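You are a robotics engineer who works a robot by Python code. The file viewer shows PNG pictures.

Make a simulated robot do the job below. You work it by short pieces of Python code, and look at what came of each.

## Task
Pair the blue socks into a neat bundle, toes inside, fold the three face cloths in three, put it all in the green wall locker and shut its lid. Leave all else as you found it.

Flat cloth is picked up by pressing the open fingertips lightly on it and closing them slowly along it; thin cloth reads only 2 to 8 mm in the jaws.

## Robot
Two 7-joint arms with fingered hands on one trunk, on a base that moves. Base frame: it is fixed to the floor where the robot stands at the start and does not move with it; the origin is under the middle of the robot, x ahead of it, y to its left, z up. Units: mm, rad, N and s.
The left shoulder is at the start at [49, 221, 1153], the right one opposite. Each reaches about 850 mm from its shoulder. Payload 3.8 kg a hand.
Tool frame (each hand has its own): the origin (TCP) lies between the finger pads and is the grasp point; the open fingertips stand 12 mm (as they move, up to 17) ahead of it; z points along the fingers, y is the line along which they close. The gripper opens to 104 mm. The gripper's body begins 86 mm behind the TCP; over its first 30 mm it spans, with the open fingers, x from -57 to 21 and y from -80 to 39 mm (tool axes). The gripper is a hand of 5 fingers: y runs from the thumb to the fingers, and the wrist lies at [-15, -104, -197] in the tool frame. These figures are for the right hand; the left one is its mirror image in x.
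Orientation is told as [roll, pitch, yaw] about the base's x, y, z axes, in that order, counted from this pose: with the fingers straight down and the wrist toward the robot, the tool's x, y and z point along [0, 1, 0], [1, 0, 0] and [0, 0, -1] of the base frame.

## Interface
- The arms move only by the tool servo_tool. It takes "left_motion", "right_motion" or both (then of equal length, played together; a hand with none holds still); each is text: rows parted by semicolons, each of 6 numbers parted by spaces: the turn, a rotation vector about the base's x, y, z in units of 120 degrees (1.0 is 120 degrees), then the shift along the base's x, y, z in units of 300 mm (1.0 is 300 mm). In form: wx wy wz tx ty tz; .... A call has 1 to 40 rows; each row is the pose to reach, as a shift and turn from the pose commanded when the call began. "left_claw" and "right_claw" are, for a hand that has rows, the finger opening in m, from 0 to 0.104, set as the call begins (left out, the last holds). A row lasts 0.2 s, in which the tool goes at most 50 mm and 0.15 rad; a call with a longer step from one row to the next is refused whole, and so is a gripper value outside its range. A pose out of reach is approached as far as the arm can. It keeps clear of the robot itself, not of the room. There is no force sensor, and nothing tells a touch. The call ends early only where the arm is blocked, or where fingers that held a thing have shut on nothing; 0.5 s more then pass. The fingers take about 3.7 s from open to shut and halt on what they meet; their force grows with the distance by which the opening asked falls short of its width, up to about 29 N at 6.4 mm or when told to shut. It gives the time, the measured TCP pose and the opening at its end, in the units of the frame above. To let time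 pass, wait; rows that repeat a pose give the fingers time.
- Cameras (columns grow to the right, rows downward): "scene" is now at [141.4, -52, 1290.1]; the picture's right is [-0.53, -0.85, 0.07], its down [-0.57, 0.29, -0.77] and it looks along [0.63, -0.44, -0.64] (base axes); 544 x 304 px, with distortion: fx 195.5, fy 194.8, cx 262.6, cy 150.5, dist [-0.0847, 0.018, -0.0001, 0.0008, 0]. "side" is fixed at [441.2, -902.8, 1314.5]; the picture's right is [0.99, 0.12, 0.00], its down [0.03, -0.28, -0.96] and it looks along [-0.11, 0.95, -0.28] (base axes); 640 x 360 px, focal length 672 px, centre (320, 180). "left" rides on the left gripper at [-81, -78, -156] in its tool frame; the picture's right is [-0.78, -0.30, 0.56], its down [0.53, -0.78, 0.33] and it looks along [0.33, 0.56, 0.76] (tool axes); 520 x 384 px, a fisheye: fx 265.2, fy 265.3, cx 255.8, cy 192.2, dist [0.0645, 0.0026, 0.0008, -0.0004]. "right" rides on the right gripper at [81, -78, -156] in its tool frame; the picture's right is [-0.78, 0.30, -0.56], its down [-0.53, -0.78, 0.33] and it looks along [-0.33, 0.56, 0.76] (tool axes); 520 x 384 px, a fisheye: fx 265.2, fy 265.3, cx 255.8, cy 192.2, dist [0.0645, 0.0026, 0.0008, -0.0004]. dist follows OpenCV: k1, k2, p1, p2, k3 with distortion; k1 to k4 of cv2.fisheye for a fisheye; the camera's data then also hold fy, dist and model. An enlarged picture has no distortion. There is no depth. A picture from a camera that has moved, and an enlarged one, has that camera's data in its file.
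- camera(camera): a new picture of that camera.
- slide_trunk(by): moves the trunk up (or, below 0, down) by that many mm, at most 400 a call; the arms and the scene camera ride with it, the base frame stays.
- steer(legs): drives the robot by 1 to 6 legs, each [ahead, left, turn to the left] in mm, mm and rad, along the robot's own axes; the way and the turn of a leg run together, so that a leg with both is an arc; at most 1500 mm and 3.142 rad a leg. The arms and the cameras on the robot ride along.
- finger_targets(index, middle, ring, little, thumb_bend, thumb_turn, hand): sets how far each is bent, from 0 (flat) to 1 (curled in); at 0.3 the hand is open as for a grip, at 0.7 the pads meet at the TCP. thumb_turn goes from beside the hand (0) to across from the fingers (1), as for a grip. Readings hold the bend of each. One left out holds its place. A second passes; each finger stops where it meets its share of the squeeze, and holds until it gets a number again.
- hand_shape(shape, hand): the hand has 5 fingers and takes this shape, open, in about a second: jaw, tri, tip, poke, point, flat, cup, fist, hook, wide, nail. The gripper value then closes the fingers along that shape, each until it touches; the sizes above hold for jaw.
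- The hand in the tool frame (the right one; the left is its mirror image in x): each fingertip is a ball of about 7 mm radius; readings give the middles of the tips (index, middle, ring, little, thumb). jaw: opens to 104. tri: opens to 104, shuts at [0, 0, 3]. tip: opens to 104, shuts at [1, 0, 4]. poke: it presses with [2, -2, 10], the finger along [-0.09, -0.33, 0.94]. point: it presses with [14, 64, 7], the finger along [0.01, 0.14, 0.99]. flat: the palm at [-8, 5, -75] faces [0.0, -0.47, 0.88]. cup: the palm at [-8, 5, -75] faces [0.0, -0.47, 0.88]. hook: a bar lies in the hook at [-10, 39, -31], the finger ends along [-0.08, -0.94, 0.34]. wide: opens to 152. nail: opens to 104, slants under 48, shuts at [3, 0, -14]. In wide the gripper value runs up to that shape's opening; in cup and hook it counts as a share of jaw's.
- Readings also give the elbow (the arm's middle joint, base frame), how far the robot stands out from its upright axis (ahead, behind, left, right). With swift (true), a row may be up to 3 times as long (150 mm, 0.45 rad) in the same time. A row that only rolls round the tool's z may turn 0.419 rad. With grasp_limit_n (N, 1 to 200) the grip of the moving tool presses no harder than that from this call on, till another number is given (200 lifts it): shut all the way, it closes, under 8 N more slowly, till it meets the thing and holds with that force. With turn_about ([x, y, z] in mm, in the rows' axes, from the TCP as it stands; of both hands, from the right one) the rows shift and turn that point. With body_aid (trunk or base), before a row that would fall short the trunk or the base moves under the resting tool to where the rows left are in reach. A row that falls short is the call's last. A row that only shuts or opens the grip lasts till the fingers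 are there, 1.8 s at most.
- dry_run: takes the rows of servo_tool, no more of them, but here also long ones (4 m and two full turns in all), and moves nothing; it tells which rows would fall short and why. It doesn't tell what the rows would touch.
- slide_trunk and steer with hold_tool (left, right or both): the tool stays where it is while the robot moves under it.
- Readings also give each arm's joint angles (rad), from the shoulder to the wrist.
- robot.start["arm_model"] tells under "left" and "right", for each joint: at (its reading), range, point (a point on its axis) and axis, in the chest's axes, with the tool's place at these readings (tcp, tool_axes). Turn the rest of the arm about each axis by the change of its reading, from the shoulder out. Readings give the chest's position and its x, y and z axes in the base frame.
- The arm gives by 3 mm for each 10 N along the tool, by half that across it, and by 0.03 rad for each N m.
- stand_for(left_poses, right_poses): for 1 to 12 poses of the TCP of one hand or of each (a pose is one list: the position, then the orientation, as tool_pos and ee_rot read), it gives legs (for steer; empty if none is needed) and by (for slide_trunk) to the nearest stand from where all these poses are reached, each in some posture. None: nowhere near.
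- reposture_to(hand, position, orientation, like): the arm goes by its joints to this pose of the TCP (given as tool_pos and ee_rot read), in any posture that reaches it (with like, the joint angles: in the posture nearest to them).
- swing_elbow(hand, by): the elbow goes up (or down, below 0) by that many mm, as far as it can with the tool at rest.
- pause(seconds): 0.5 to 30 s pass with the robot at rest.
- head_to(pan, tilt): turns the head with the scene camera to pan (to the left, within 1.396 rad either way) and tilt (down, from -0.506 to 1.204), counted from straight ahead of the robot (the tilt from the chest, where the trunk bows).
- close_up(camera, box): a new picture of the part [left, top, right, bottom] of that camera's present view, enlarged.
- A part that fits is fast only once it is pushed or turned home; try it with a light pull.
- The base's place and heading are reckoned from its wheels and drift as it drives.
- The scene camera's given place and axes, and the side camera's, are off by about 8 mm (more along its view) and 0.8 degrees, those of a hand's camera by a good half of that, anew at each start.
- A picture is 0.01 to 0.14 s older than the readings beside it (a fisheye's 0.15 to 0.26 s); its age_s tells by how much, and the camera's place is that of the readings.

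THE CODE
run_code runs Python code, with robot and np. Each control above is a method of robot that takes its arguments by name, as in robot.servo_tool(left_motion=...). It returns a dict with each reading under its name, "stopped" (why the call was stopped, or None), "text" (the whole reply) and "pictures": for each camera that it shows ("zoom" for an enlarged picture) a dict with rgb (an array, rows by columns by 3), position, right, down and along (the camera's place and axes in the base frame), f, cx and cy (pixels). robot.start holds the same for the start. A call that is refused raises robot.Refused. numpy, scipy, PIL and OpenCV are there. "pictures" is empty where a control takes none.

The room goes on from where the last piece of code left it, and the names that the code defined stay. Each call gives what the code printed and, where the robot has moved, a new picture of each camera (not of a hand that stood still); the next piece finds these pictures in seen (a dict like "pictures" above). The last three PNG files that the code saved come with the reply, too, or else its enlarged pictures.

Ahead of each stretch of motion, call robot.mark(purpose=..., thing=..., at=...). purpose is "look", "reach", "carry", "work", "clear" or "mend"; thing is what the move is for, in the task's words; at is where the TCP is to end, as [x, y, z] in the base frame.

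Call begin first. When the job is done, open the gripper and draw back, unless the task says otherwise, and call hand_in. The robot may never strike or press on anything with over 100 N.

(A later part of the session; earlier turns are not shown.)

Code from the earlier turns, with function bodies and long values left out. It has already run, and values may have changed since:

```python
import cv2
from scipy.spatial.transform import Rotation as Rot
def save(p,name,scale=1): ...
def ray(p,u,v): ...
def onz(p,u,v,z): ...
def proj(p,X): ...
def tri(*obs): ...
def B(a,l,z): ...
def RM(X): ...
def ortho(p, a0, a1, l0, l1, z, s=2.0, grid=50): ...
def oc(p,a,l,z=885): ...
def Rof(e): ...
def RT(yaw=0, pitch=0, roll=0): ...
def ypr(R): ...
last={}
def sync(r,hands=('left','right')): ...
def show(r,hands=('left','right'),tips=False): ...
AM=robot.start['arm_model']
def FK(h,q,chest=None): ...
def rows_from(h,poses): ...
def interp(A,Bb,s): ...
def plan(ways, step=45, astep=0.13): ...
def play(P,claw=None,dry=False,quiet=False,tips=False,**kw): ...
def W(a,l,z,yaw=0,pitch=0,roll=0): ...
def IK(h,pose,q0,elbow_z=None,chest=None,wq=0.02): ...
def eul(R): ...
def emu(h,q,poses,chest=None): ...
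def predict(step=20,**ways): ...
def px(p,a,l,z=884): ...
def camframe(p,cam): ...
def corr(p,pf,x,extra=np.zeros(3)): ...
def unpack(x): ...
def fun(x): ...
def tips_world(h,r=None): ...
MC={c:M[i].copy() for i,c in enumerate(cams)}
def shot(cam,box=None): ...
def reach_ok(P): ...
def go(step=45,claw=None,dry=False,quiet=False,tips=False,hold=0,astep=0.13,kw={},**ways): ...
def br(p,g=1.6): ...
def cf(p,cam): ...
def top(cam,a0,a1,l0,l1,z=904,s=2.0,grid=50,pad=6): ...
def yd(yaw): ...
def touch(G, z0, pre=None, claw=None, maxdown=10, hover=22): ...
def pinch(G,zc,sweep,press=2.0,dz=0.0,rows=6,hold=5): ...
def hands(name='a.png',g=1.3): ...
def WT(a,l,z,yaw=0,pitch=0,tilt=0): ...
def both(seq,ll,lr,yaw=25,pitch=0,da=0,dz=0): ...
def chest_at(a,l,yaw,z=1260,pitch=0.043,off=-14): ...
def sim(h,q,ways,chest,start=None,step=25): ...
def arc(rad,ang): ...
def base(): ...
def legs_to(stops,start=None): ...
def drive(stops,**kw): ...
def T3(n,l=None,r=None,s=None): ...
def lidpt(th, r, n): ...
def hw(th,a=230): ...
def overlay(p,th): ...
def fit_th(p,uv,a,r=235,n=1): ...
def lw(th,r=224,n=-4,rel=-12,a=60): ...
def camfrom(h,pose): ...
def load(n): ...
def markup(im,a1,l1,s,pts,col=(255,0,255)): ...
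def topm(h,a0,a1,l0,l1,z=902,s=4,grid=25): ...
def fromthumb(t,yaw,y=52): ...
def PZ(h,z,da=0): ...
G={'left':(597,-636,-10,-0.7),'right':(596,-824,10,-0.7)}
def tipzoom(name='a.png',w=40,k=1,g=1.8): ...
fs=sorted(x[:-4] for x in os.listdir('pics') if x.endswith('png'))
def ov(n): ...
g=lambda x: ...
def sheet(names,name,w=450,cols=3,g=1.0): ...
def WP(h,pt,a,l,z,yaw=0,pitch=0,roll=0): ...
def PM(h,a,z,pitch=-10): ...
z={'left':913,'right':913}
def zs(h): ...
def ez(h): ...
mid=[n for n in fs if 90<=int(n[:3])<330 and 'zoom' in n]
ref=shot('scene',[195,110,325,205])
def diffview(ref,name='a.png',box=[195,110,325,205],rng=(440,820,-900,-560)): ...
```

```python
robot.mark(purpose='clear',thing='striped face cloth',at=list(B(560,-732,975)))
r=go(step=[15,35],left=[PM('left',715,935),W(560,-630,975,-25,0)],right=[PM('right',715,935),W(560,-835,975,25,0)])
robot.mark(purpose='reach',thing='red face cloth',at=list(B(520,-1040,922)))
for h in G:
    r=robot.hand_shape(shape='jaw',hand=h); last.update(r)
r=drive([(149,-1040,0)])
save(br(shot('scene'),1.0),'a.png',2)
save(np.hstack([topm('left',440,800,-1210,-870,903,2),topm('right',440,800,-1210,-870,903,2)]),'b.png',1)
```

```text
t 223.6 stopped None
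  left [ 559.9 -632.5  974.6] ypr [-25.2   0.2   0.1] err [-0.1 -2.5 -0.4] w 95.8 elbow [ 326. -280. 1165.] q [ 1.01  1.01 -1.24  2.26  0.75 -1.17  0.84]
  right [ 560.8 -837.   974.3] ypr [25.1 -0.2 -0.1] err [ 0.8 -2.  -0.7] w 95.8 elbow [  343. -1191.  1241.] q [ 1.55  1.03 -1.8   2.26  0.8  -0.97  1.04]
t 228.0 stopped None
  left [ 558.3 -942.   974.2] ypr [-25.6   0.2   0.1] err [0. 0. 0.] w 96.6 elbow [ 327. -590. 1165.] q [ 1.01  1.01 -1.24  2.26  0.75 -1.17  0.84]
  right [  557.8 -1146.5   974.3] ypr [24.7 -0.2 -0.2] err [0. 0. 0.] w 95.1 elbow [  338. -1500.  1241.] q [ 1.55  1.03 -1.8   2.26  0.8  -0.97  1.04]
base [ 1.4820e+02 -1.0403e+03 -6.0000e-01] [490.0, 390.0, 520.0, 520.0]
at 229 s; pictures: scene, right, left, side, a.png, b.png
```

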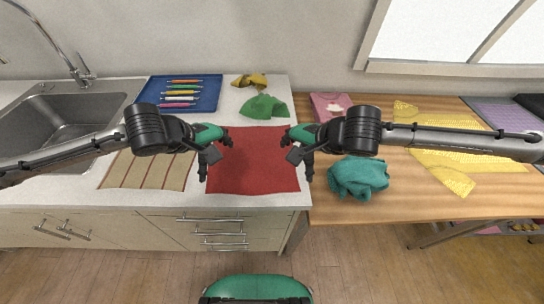

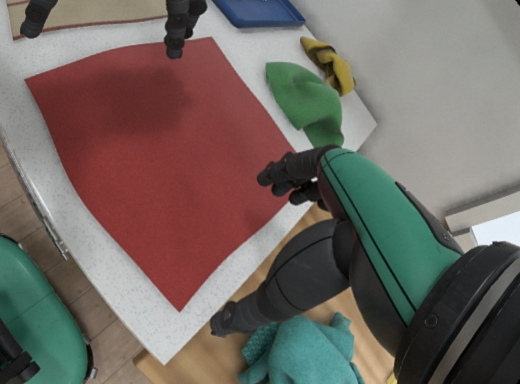

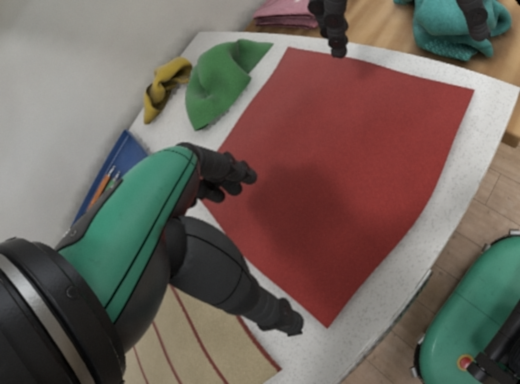

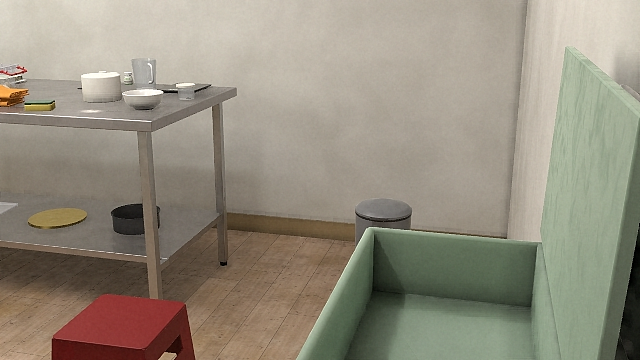

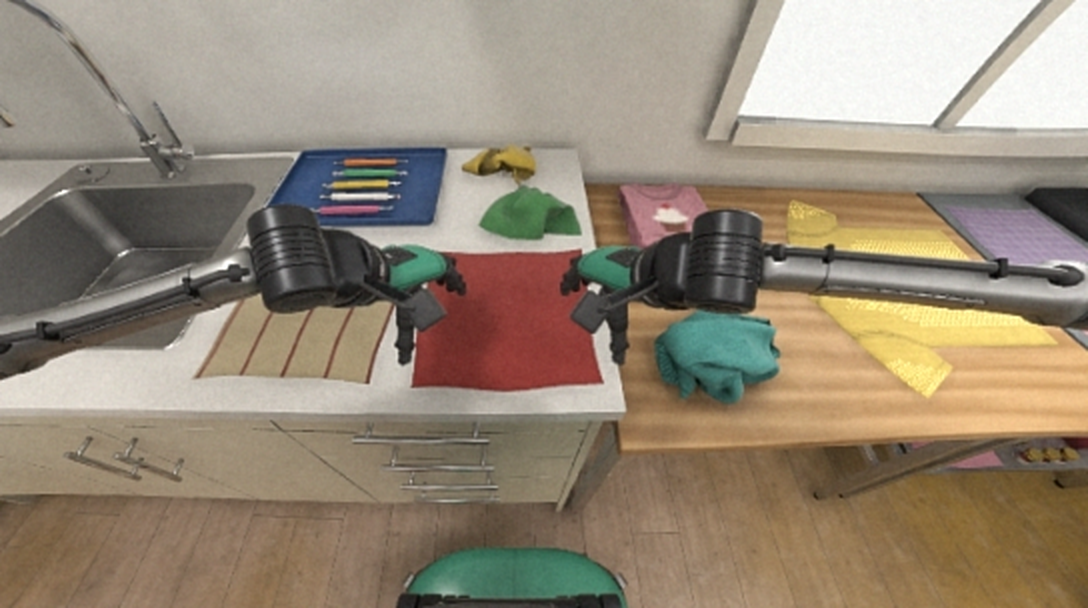

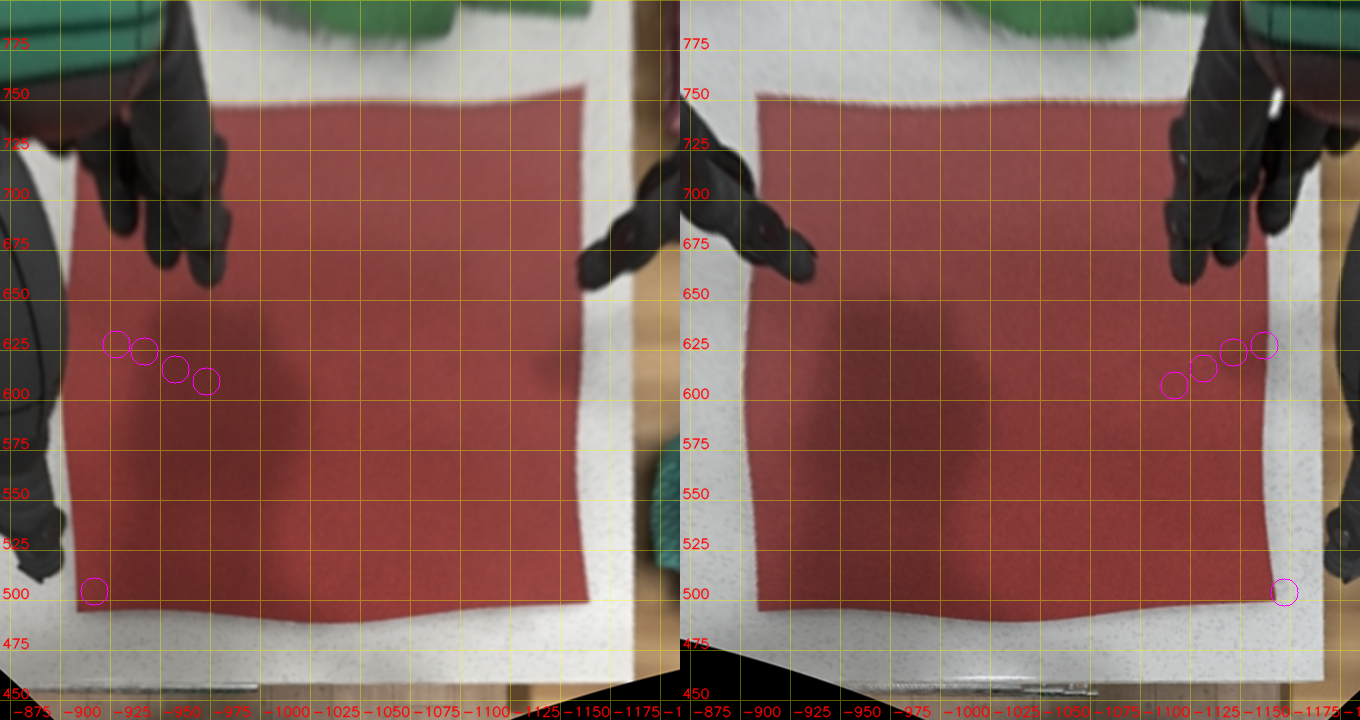

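```python
refR=shot('scene',[195,110,325,205])
cl=fromthumb((486,-931),-25,26); cr=fromthumb((490,-1143),25,26)
G={'left':(cl[0],cl[1]+2,-25,-1.5),'right':(cr[0],cr[1]+2,25,-1.5)}
print(G)
robot.mark(purpose='reach',thing='red face cloth',at=list(B(512,-1037,921)))
zc=touch(G,{'left':921.5,'right':920.5},claw=38,hover=18)
print(zc)
for h in G: print(np.array([RM(x) for x in tips_world(h)]).round(1))
hands()
```

```text
{'left': (np.float64(509.5640024629529), np.float64(-939.9880748052582), -25, -1.5), 'right': (np.float64(513.5640024629529), np.float64(-1130.0119251947417), 25, -1.5)}
t 232.8 stopped None
  left [ 508.6 -942.8  921.1] ypr [-25.1  -1.5  -0.1] err [-0.9 -2.8  1.6] w 36.6 elbow [ 294. -578. 1150.] q [ 0.83  1.08 -1.31  2.37  0.47 -1.08  0.98]
    tips [[-5.7, 25.1, 3.8], [11.6, 25.9, 4.1], [26.4, 27.5, 0.1], [42.1, 28.8, -11.6], [0.3, -25.0, 2.4]] [0.57, 0.56, 0.55, 0.55, 0.56, 1.0]
  right [  513.1 -1132.    919.9] ypr [25.2 -1.6  0.1] err [-0.4 -2.   1.4] w 35.5 elbow [  337. -1497.  1208.] q [ 1.37  1.01 -1.86  2.33  0.48 -0.99  1.22]
    tips [[5.8, 22.0, 3.2], [-10.9, 24.7, 2.6], [-27.7, 27.1, 0.7], [-42.3, 29.1, -11.7], [0.7, -19.4, 1.8]] [0.59, 0.56, 0.55, 0.55, 0.58, 1.0]
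{'left': 921.1, 'right': 919.9}
[[ 529.  -958.7  918. ]
 [ 537.1 -943.4  917.7]
 [ 544.7 -930.6  921.7]
 [ 552.3 -916.8  933.4]
 [ 486.2 -932.   918.1]]
[[  530.7 -1117.4   917.3]
 [  540.2 -1131.4   918. ]
 [  549.4 -1145.6   919.9]
 [  557.2 -1158.1   932.3]
 [  495.3 -1139.6   917.6]]
at 233 s; pictures: scene, right, left, side, a.png
```

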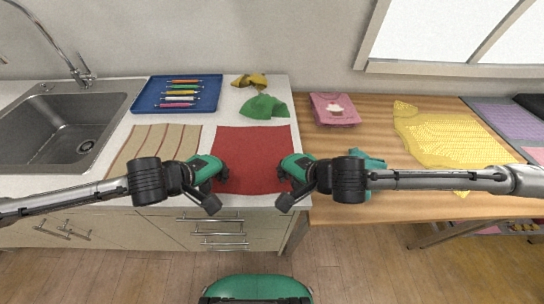

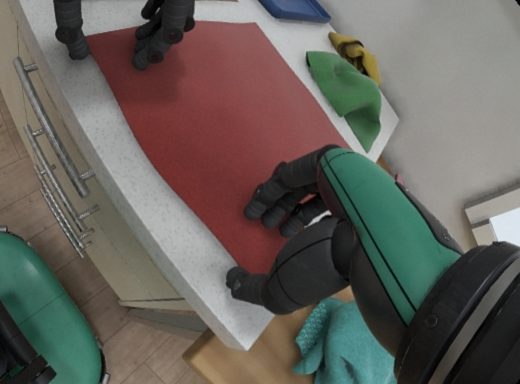

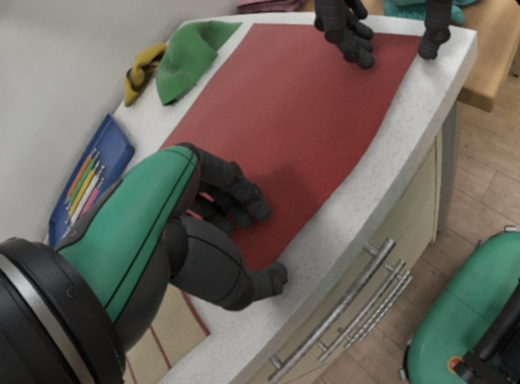

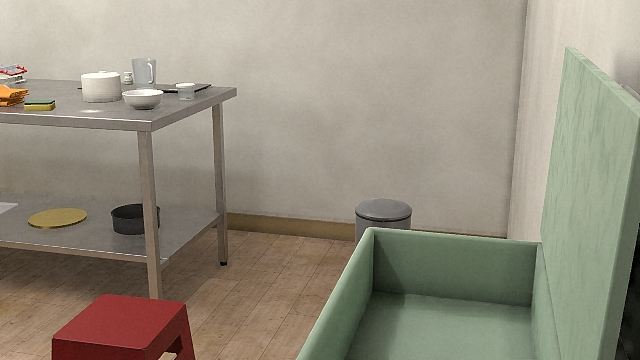

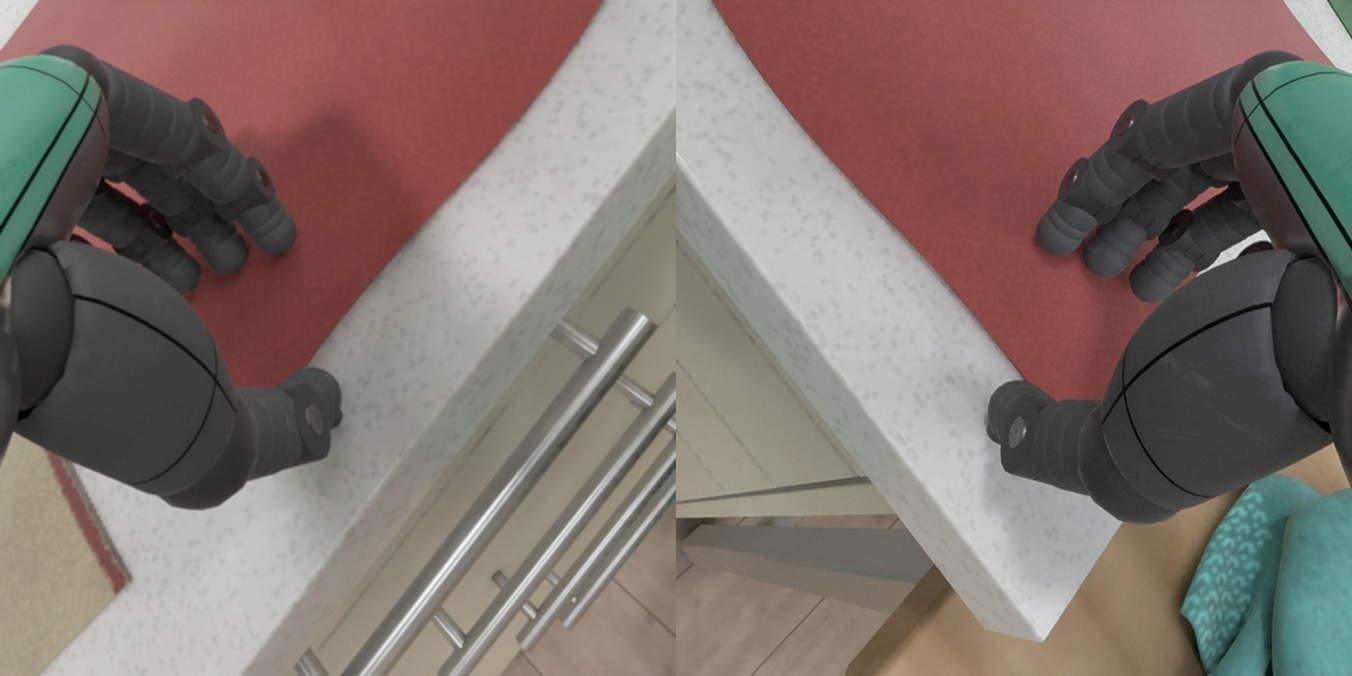

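```python
robot.mark(purpose='work',thing='red face cloth',at=list(B(524,-1037,919)))
r=pinch(G,{'left':920.6,'right':919.6},14,press=2.3)
for h in G: print(np.array([RM(x) for x in tips_world(h)]).round(1))
hands()
now=diffview(refR,'b.png',rng=(440,820,-1210,-870))
```

```text
t 235.5 stopped None
  left [ 521.4 -948.8  919.6] ypr [-25.2  -1.7  -0.2] err [-0.9 -2.9  1.3] w 0.0 elbow [ 303. -586. 1144.] q [ 0.85  1.04 -1.31  2.32  0.48 -1.09  0.96]
    tips [[-5.9, 3.0, 3.5], [9.1, 1.9, 3.0], [28.2, 4.7, 0.3], [41.5, 6.0, -12.0], [0.4, -1.1, 1.1]] [0.7, 0.71, 0.71, 0.71, 0.73, 1.0]
  right [  525.6 -1125.6   919.4] ypr [25.3 -1.9  0.1] err [-0.6 -1.5  2.1] w 0.0 elbow [  347. -1490.  1210.] q [ 1.4   0.97 -1.86  2.28  0.5  -0.97  1.23]
    tips [[5.9, 1.3, 3.9], [-12.8, 1.1, 1.4], [-26.9, 3.9, 0.8], [-43.6, 6.2, -11.7], [-1.6, 0.3, 0.0]] [0.71, 0.72, 0.71, 0.71, 0.75, 1.0]
[[ 521.7 -955.5  916.2]
 [ 527.1 -941.5  916.6]
 [ 537.7 -925.3  919.3]
 [ 544.2 -913.6  931.6]
 [ 520.6 -948.   918.5]]
[[  524.4 -1119.6   915.6]
 [  532.1 -1136.6   918. ]
 [  540.7 -1148.2   918.7]
 [  549.5 -1162.5   931.2]
 [  526.6 -1126.9   919.4]]
at 235 s; pictures: scene, right, left, side, a.png, b.png
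```

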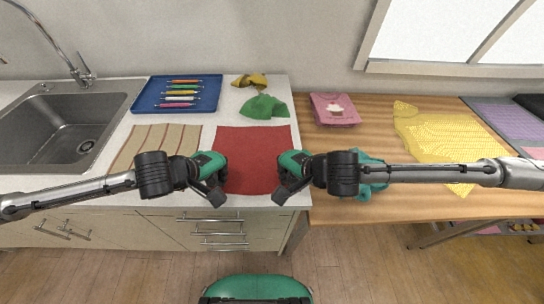

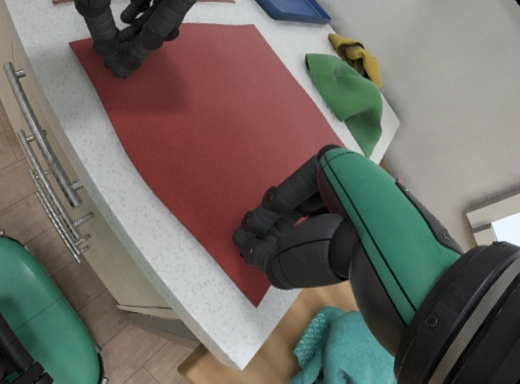

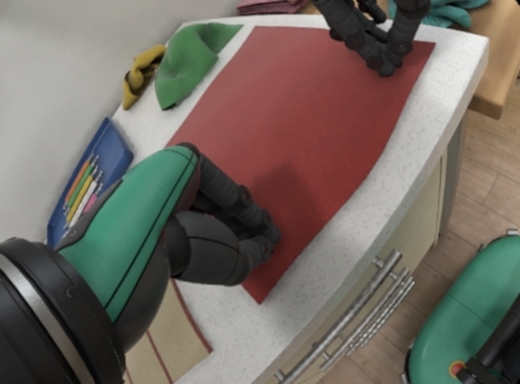

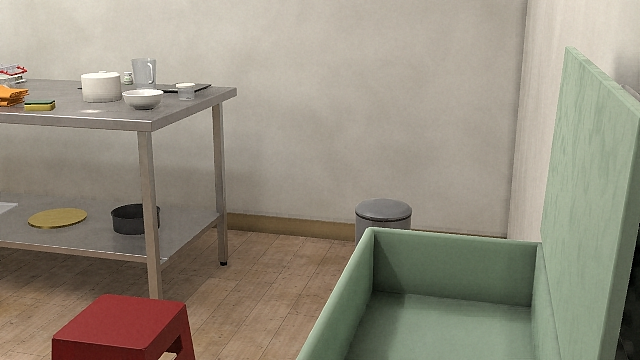

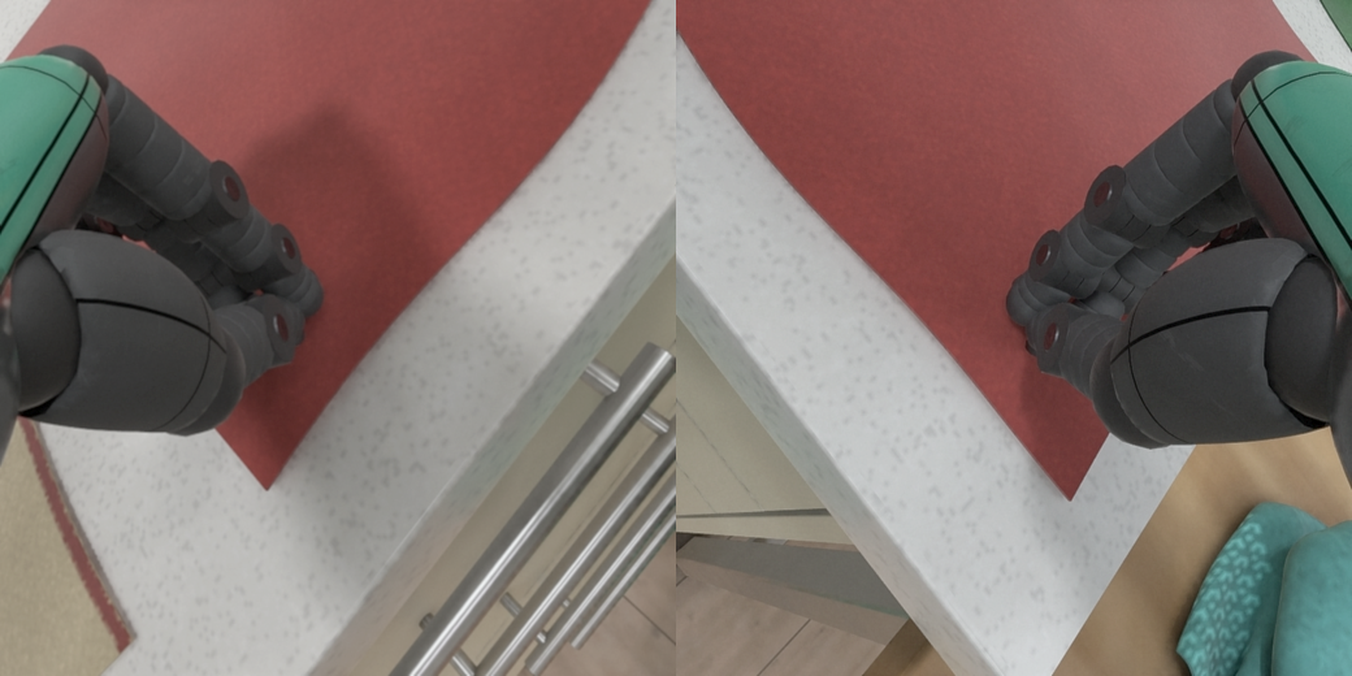

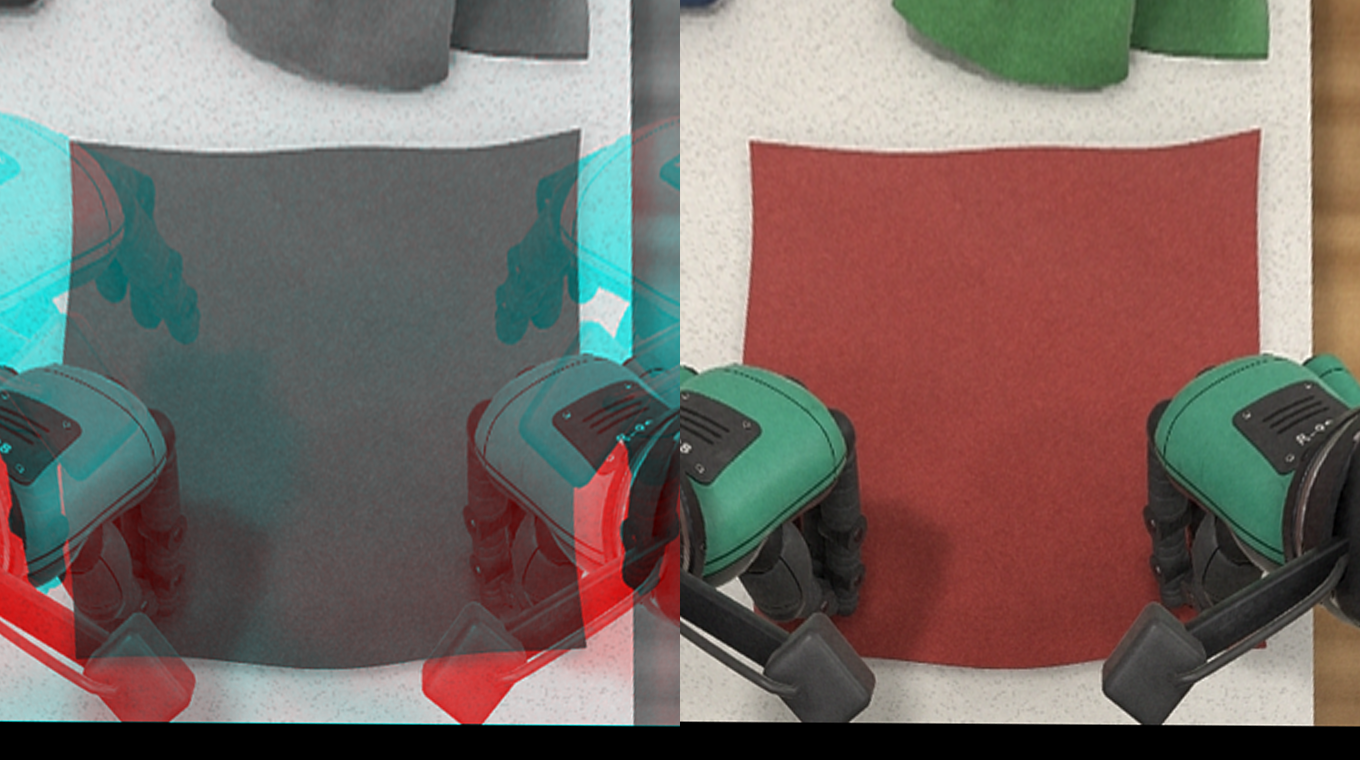

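```python
tipzoom('a.png',w=30,k=4,g=1.8)
ims=[]
for h in ('left','right'):
    f=shot('scene'); uv=proj(f,tips_world(h))[0]; u,v=int(uv[0]),int(uv[1]); w=12
    p=shot('scene',[u-w,v-w+2,u+w,v+w+2]); im=br(p,1.8); ims.append(cv2.resize(im,(660,660),interpolation=cv2.INTER_CUBIC))
save(np.hstack(ims),'b.png',1)
ims=[]
for h in ('left','right'):
    f=shot(h); uv=proj(f,tips_world(h))[0]; u,v=int(uv[0]),int(uv[1]); w=35
    p=shot(h,[u-w,v-w,u+w,v+w]); im=br(p,1.8); ims.append(cv2.resize(im,(660,660),interpolation=cv2.INTER_CUBIC))
save(np.hstack(ims),'c.png',1)
```

```text
at 235 s; pictures: a.png, b.png, c.png
```

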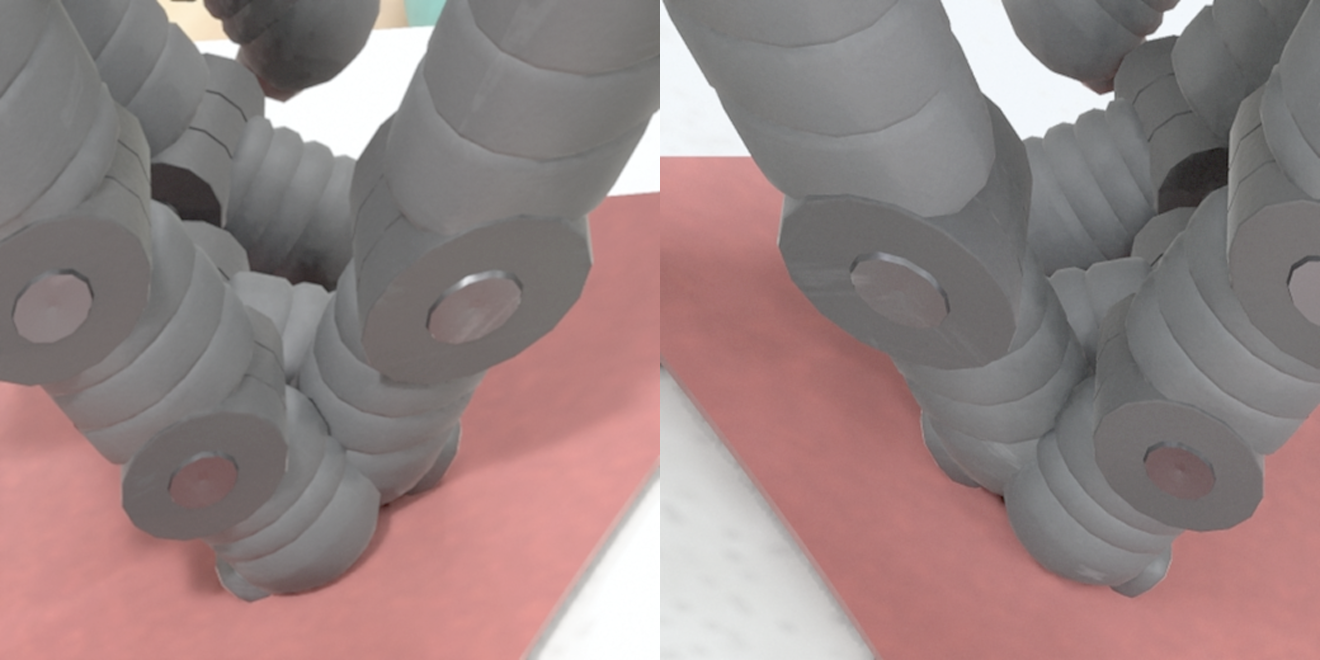

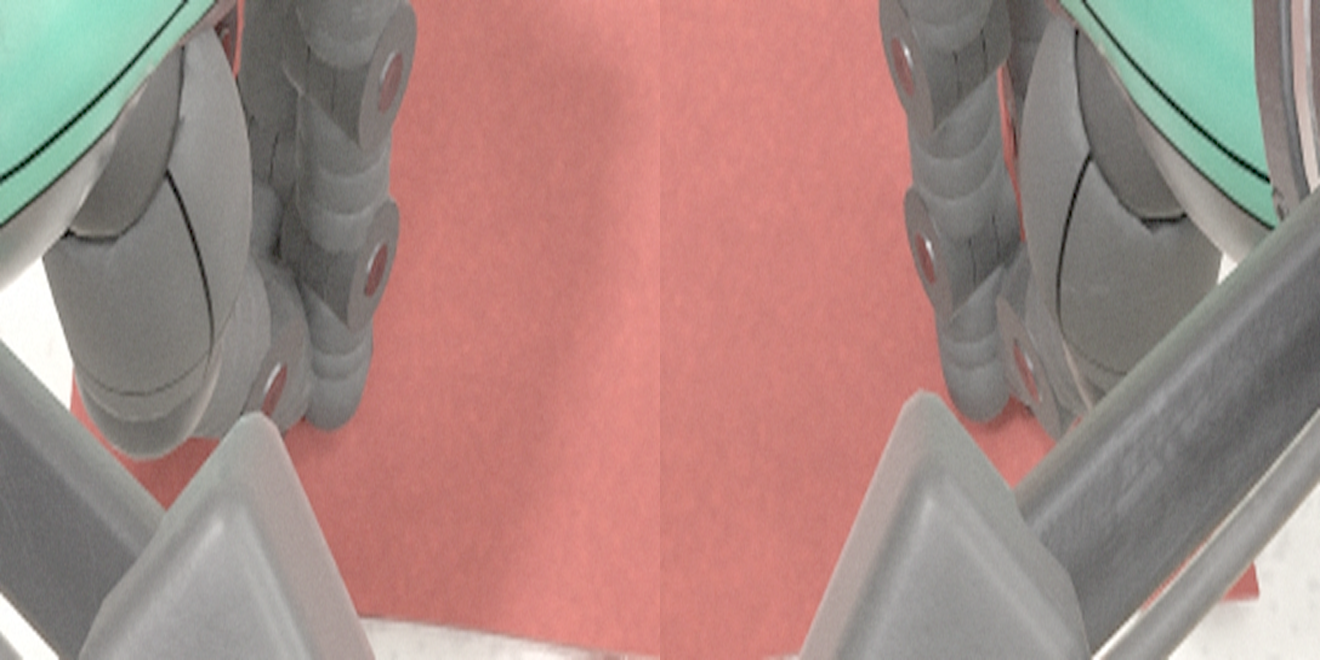

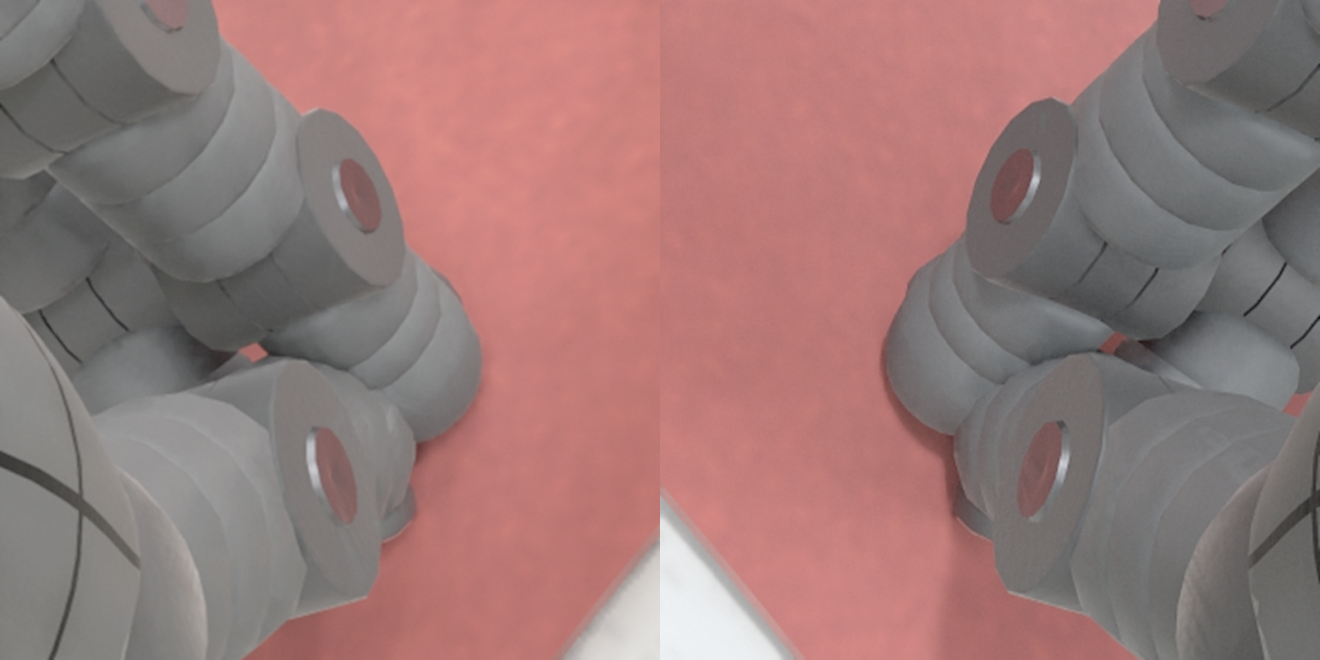

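```python
im1=br(load('010_zoom'),1.1); im2=br(load('234_zoom'),1.1); im3=br(load('236_zoom'),1.2)
save(im1,'a.png',2.4)
save(br(shot('scene',[222,62,302,128]),1.1),'b.png',2.4)
save(np.hstack([cv2.resize(im2,(900,508),interpolation=cv2.INTER_CUBIC),cv2.resize(im3,(508,508))]),'c.png',1)
```

```text
at 235 s; pictures: a.png, b.png, c.png
```

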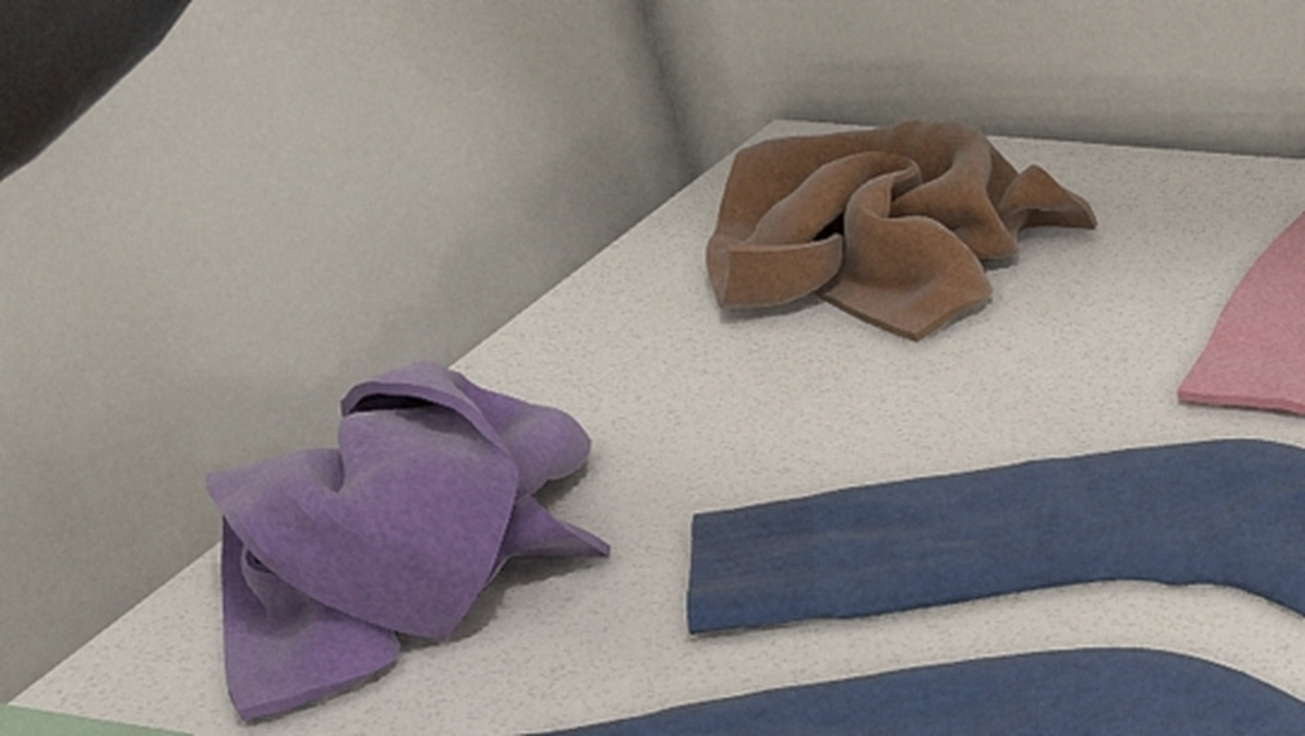

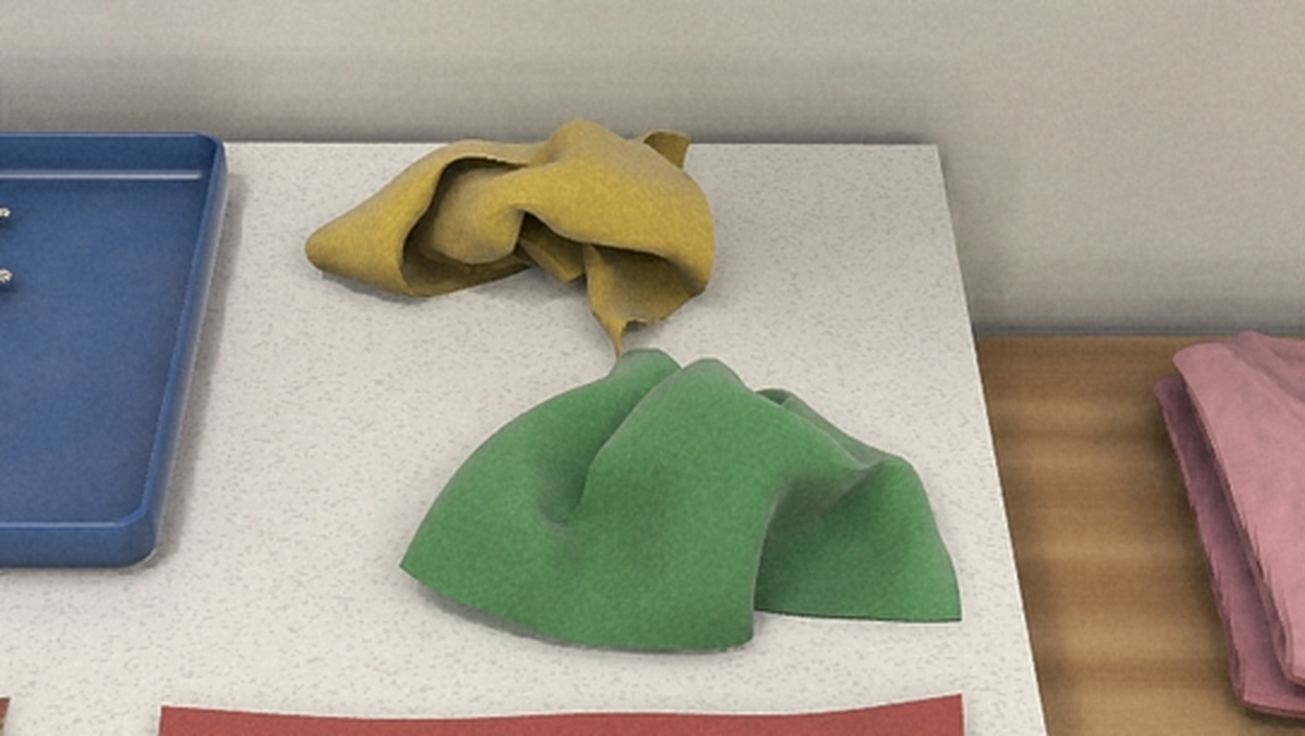

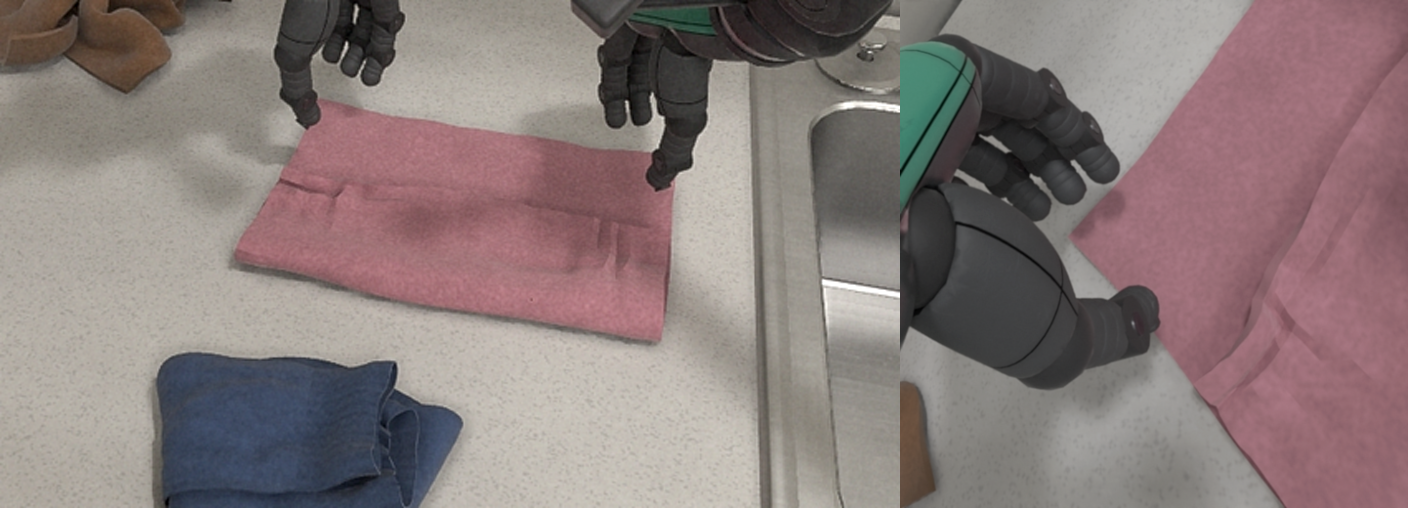

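```python
cands=[n for n in fs if int(n[:3])<345 and ('scene' in n or 'zoom' in n)]
out=[]
for n in cands:
    p=load(n)
    try:
        X=np.array([B(650,540,930),B(960,480,930)]); uv=proj(p,X); h,w=p['rgb'].shape[:2]
        d=(X-p['position'])@p['along']
        ok=[(0<u<w and 0<v<h and dd>0) for (u,v),dd in zip(uv,d)]
        if any(ok) and 'zoom' in n: print(n,ok,RM(p['position']).round(),round(float(p['f'])))
    except Exception as e: print(n,e)
print(MC.keys())
```

```text
004_zoom [np.True_, np.True_] [  84.   92. 1296.] 421
008_zoom [np.True_, np.True_] [ 152.   23. 1286.] 436
010_zoom [np.True_, np.True_] [ 152.   23. 1286.] 751
026_zoom [np.True_, np.True_] [ 247.  119. 1387.] 382
027_zoom [np.True_, np.True_] [ 553.  -76. 1412.] 452
033_zoom [np.True_, np.True_] [ 622.  268. 1180.] 196
035_zoom [np.True_, np.False_] [ 622.  268. 1180.] 660
070_zoom [np.True_, np.False_] [ 191.   50. 1387.] 453
076_zoom [np.True_, np.False_] [ 191.   50. 1388.] 506
094_zoom [np.True_, np.False_] [ 191.   50. 1388.] 506
116_zoom [np.True_, np.False_] [ 191.   50. 1388.] 646
125_zoom [np.True_, np.False_] [ 191.   50. 1388.] 626
136_zoom [np.True_, np.False_] [ 191.   50. 1388.] 626
138_zoom [np.True_, np.True_] [ 485.  196. 1138.] 397
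156_zoom [np.True_, np.False_] [ 190.   49. 1387.] 831
161_zoom [np.True_, np.False_] [ 191.   50. 1388.] 626
172_zoom [np.True_, np.False_] [ 191.   50. 1387.] 626
181_zoom [np.True_, np.False_] [ 191.   50. 1388.] 627
187_zoom [np.True_, np.True_] [ 294.  120. 1388.] 350
312_zoom [np.True_, np.False_] [ 122.    5. 1404.] 401
332_zoom [np.True_, np.False_] [ 234.  231. 1309.] 261
337_zoom [np.True_, np.False_] [ 121.    3. 1401.] 373
dict_keys(['scene', 'left', 'right'])
at 235 s; pictures: none, as the robot has not moved
```

```python
def cload(n,cam='scene'):
    p=load(n)
    # nearest earlier full picture of that camera gives the frame for the mount correction
    k=max(m for m in fs if m.endswith(cam) and m[:3]<=n[:3]); f=load(k)
    return corr(p,f,MC[cam])
p187=cload('187_zoom'); p26=cload('026_zoom')
save(np.hstack([ortho(p187,430,1100,-80,700,915,0.9),ortho(p26,430,1100,-80,700,915,0.9)]),'a.png',1)
print({h:np.round(AM[h]['range'],2).tolist() for h in AM})
for h in AM: print(h,np.round(AM[h]['point'],0).tolist(),np.round(AM[h]['tcp']))
```

```text
{'left': [[-1.15, 2.97], [-0.4, 2.57], [-2.57, 2.57], [0.03, 2.51], [-2.86, 2.86], [-2.01, 2.01], [-3.0, 3.0]], 'right': [[-1.15, 2.97], [-0.4, 2.57], [-2.57, 2.57], [0.03, 2.51], [-2.86, 2.86], [-2.01, 2.01], [-3.0, 3.0]]}
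left [[40.0, 152.0, 0.0], [40.0, 221.0, 0.0], [116.0, 234.0, 41.0], [295.0, 235.0, 144.0], [329.0, 140.0, 186.0], [347.0, -74.0, 246.0], [386.0, -74.0, 207.0]] [477. -88.  64.]
right [[40.0, -152.0, 0.0], [40.0, -221.0, 0.0], [12.0, -298.0, -30.0], [-38.0, -492.0, -81.0], [27.0, -507.0, 5.0], [161.0, -476.0, 180.0], [200.0, -476.0, 141.0]] [ 291. -461.   -1.]
at 235 s; pictures: a.png
```

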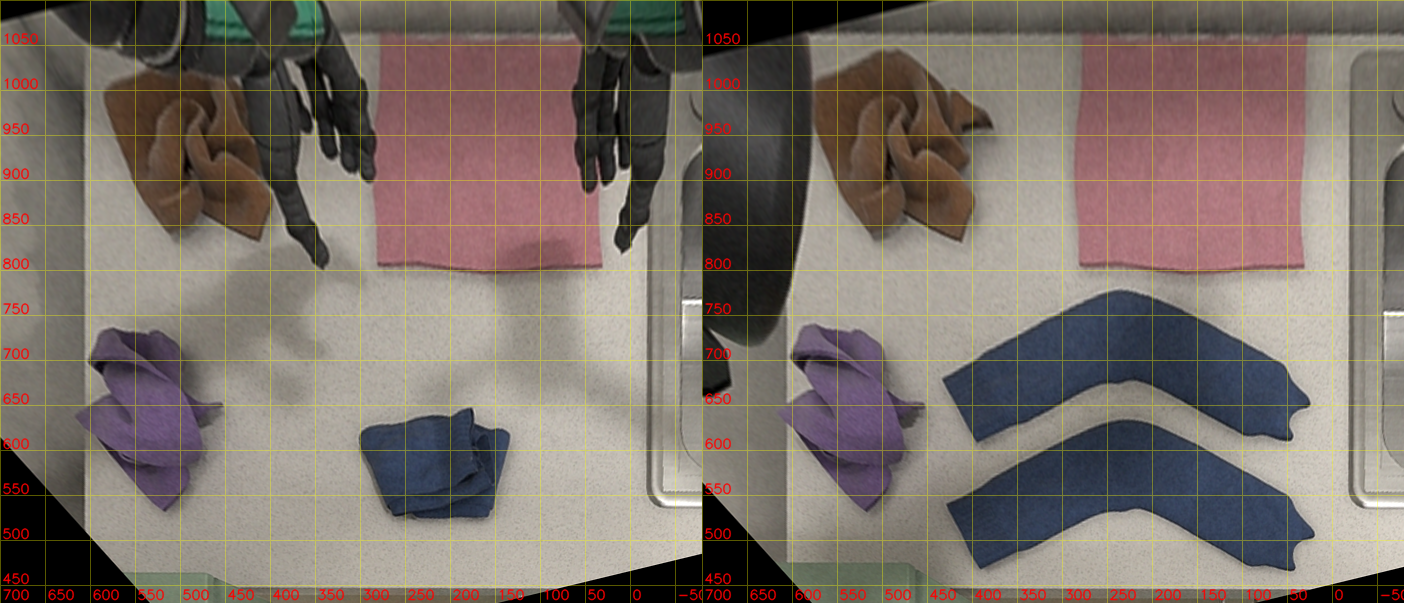

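```python
predict(left=[W(530,-940,960,-25,-3),W(580,-900,1050,-15,-20)],right=[W(532,-1130,960,25,-3),W(580,-1180,1050,15,-20)])
def chest_at(a,l,yaw,z=None):
    a0,l0,y0=base(); c=np.array(last['chest position'],float); C=np.array(last['chest axes']).T
    Rz=Rot.from_euler('z',yaw-y0,degrees=True).as_matrix()
    c2=B(a,l,0)+Rz@(c-B(a0,l0,0))
    if z is not None: c2[2]=z
    return c2,Rz@C
for st in [(130,60,70),(130,100,75),(130,100,60)]:
    ch=chest_at(*st); print(st)
    for h,ps in (('left',[W(520,545,920,75),W(520,370,930,75),W(570,510,940,30)]),('right',[W(735,545,920,105),W(735,370,930,105),W(650,460,930,90),W(840,410,920,60)])):
        for p in ps:
            q,e,el=IK(h,p,last[h+'_joint angles'],chest=ch); print('  ',h,RM(p[0]).round(),round(e,1),el.round(),q.round(2))
```

```text
left end q [ 0.94  1.26 -1.12  2.47  0.43 -1.05  1.14] elbow [ 270. -552. 1198.] min z 1151.0 l range -582.0 -552.0 max q2 1.26 q6 -1.11 q4 2.47
right end q [ 1.54  1.25 -1.73  2.46  0.42 -0.99  1.32] elbow [  283. -1532.  1246.] min z 1216.0 l range -1532.0 -1491.0 max q2 1.25 q6 -1.0 q4 2.46
(130, 60, 70)
   left [520. 545. 920.] 20.2 [ 145.  338. 1180.] [ 1.3  -0.39 -1.57  0.57  0.68 -1.07  1.28]
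   left [520. 370. 930.] 9.2 [ 141.  328. 1154.] [ 1.2  -0.39 -1.57  1.06  0.51 -1.49  1.59]
   left [570. 510. 940.] 19.8 [ 146.  341. 1191.] [ 1.35 -0.39 -1.57  0.52  1.14 -0.73  0.35]
   right [735. 545. 920.] 9.1 [ 544.  208. 1193.] [ 1.35  0.51 -1.45  0.19  2.15 -0.98 -1.18]
   right [735. 370. 930.] 0.0 [ 636.  -10. 1219.] [ 1.12  1.34 -1.35  1.32  2.03 -0.81 -0.89]
   right [650. 460. 930.] 0.0 [ 634.   41. 1220.] [ 1.34  1.17 -1.59  1.5   1.49 -0.65 -0.01]
   right [840. 410. 920.] 0.0 [ 632.   45. 1209.] [ 1.24  1.15 -1.48  1.03  1.51 -0.64  0.08]
(130, 100, 75)
   left [520. 545. 920.] 29.1 [ 119.  374. 1170.] [ 1.26 -0.39 -1.57  0.77  0.6  -1.13  1.36]
   left [520. 370. 930.] 29.6 [ 115.  357. 1132.] [ 1.1  -0.39 -1.57  1.23  0.41 -1.51  1.61]
   left [570. 510. 940.] 27.9 [ 120.  378. 1181.] [ 1.31 -0.39 -1.57  0.73  0.99 -0.76  0.5 ]
   right [735. 545. 920.] 0.0 [ 608.  171. 1171.] [ 1.06  0.94 -0.99  0.81  1.76 -0.98 -0.91]
   right [735. 370. 930.] 0.0 [6.370e+02 1.000e+00 1.249e+03] [ 1.55  1.61 -1.89  1.5   2.17 -0.73 -0.98]
   right [650. 460. 930.] 0.0 [ 642.   48. 1242.] [ 1.43  1.45 -1.75  1.72  1.47 -0.57  0.04]
   right [840. 410. 920.] 0.0 [ 642.   50. 1238.] [ 1.35  1.44 -1.7   1.27  1.57 -0.54  0.14]
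(130, 100, 60)
   left [520. 545. 920.] 0.0 [ 153.  405. 1146.] [ 1.17 -0.21 -1.3   0.84  0.38 -1.35  1.34]
   left [520. 370. 930.] 0.0 [ 162.  364. 1111.] [ 1.01 -0.31 -1.37  1.19  0.24 -1.71  1.58]
   left [570. 510. 940.] 0.0 [ 148.  416. 1154.] [ 1.2  -0.17 -1.27  0.85  0.72 -0.99  0.53]
   right [735. 545. 920.] 13.8 [ 534.  208. 1193.] [ 1.38  0.36 -1.58  0.19  2.23 -0.97 -1.2 ]
   right [735. 370. 930.] 0.0 [ 617.   -8. 1191.] [ 1.06  1.14 -1.18  1.27  1.89 -0.93 -0.9 ]
   right [650. 460. 930.] 0.0 [ 619.   39. 1206.] [ 1.3   1.01 -1.52  1.47  1.48 -0.7  -0.08]
   right [840. 410. 920.] 0.0 [ 615.   51. 1194.] [ 1.24  0.96 -1.39  0.96  1.47 -0.7  -0.01]
at 235 s; pictures: none, as the robot has not moved
```

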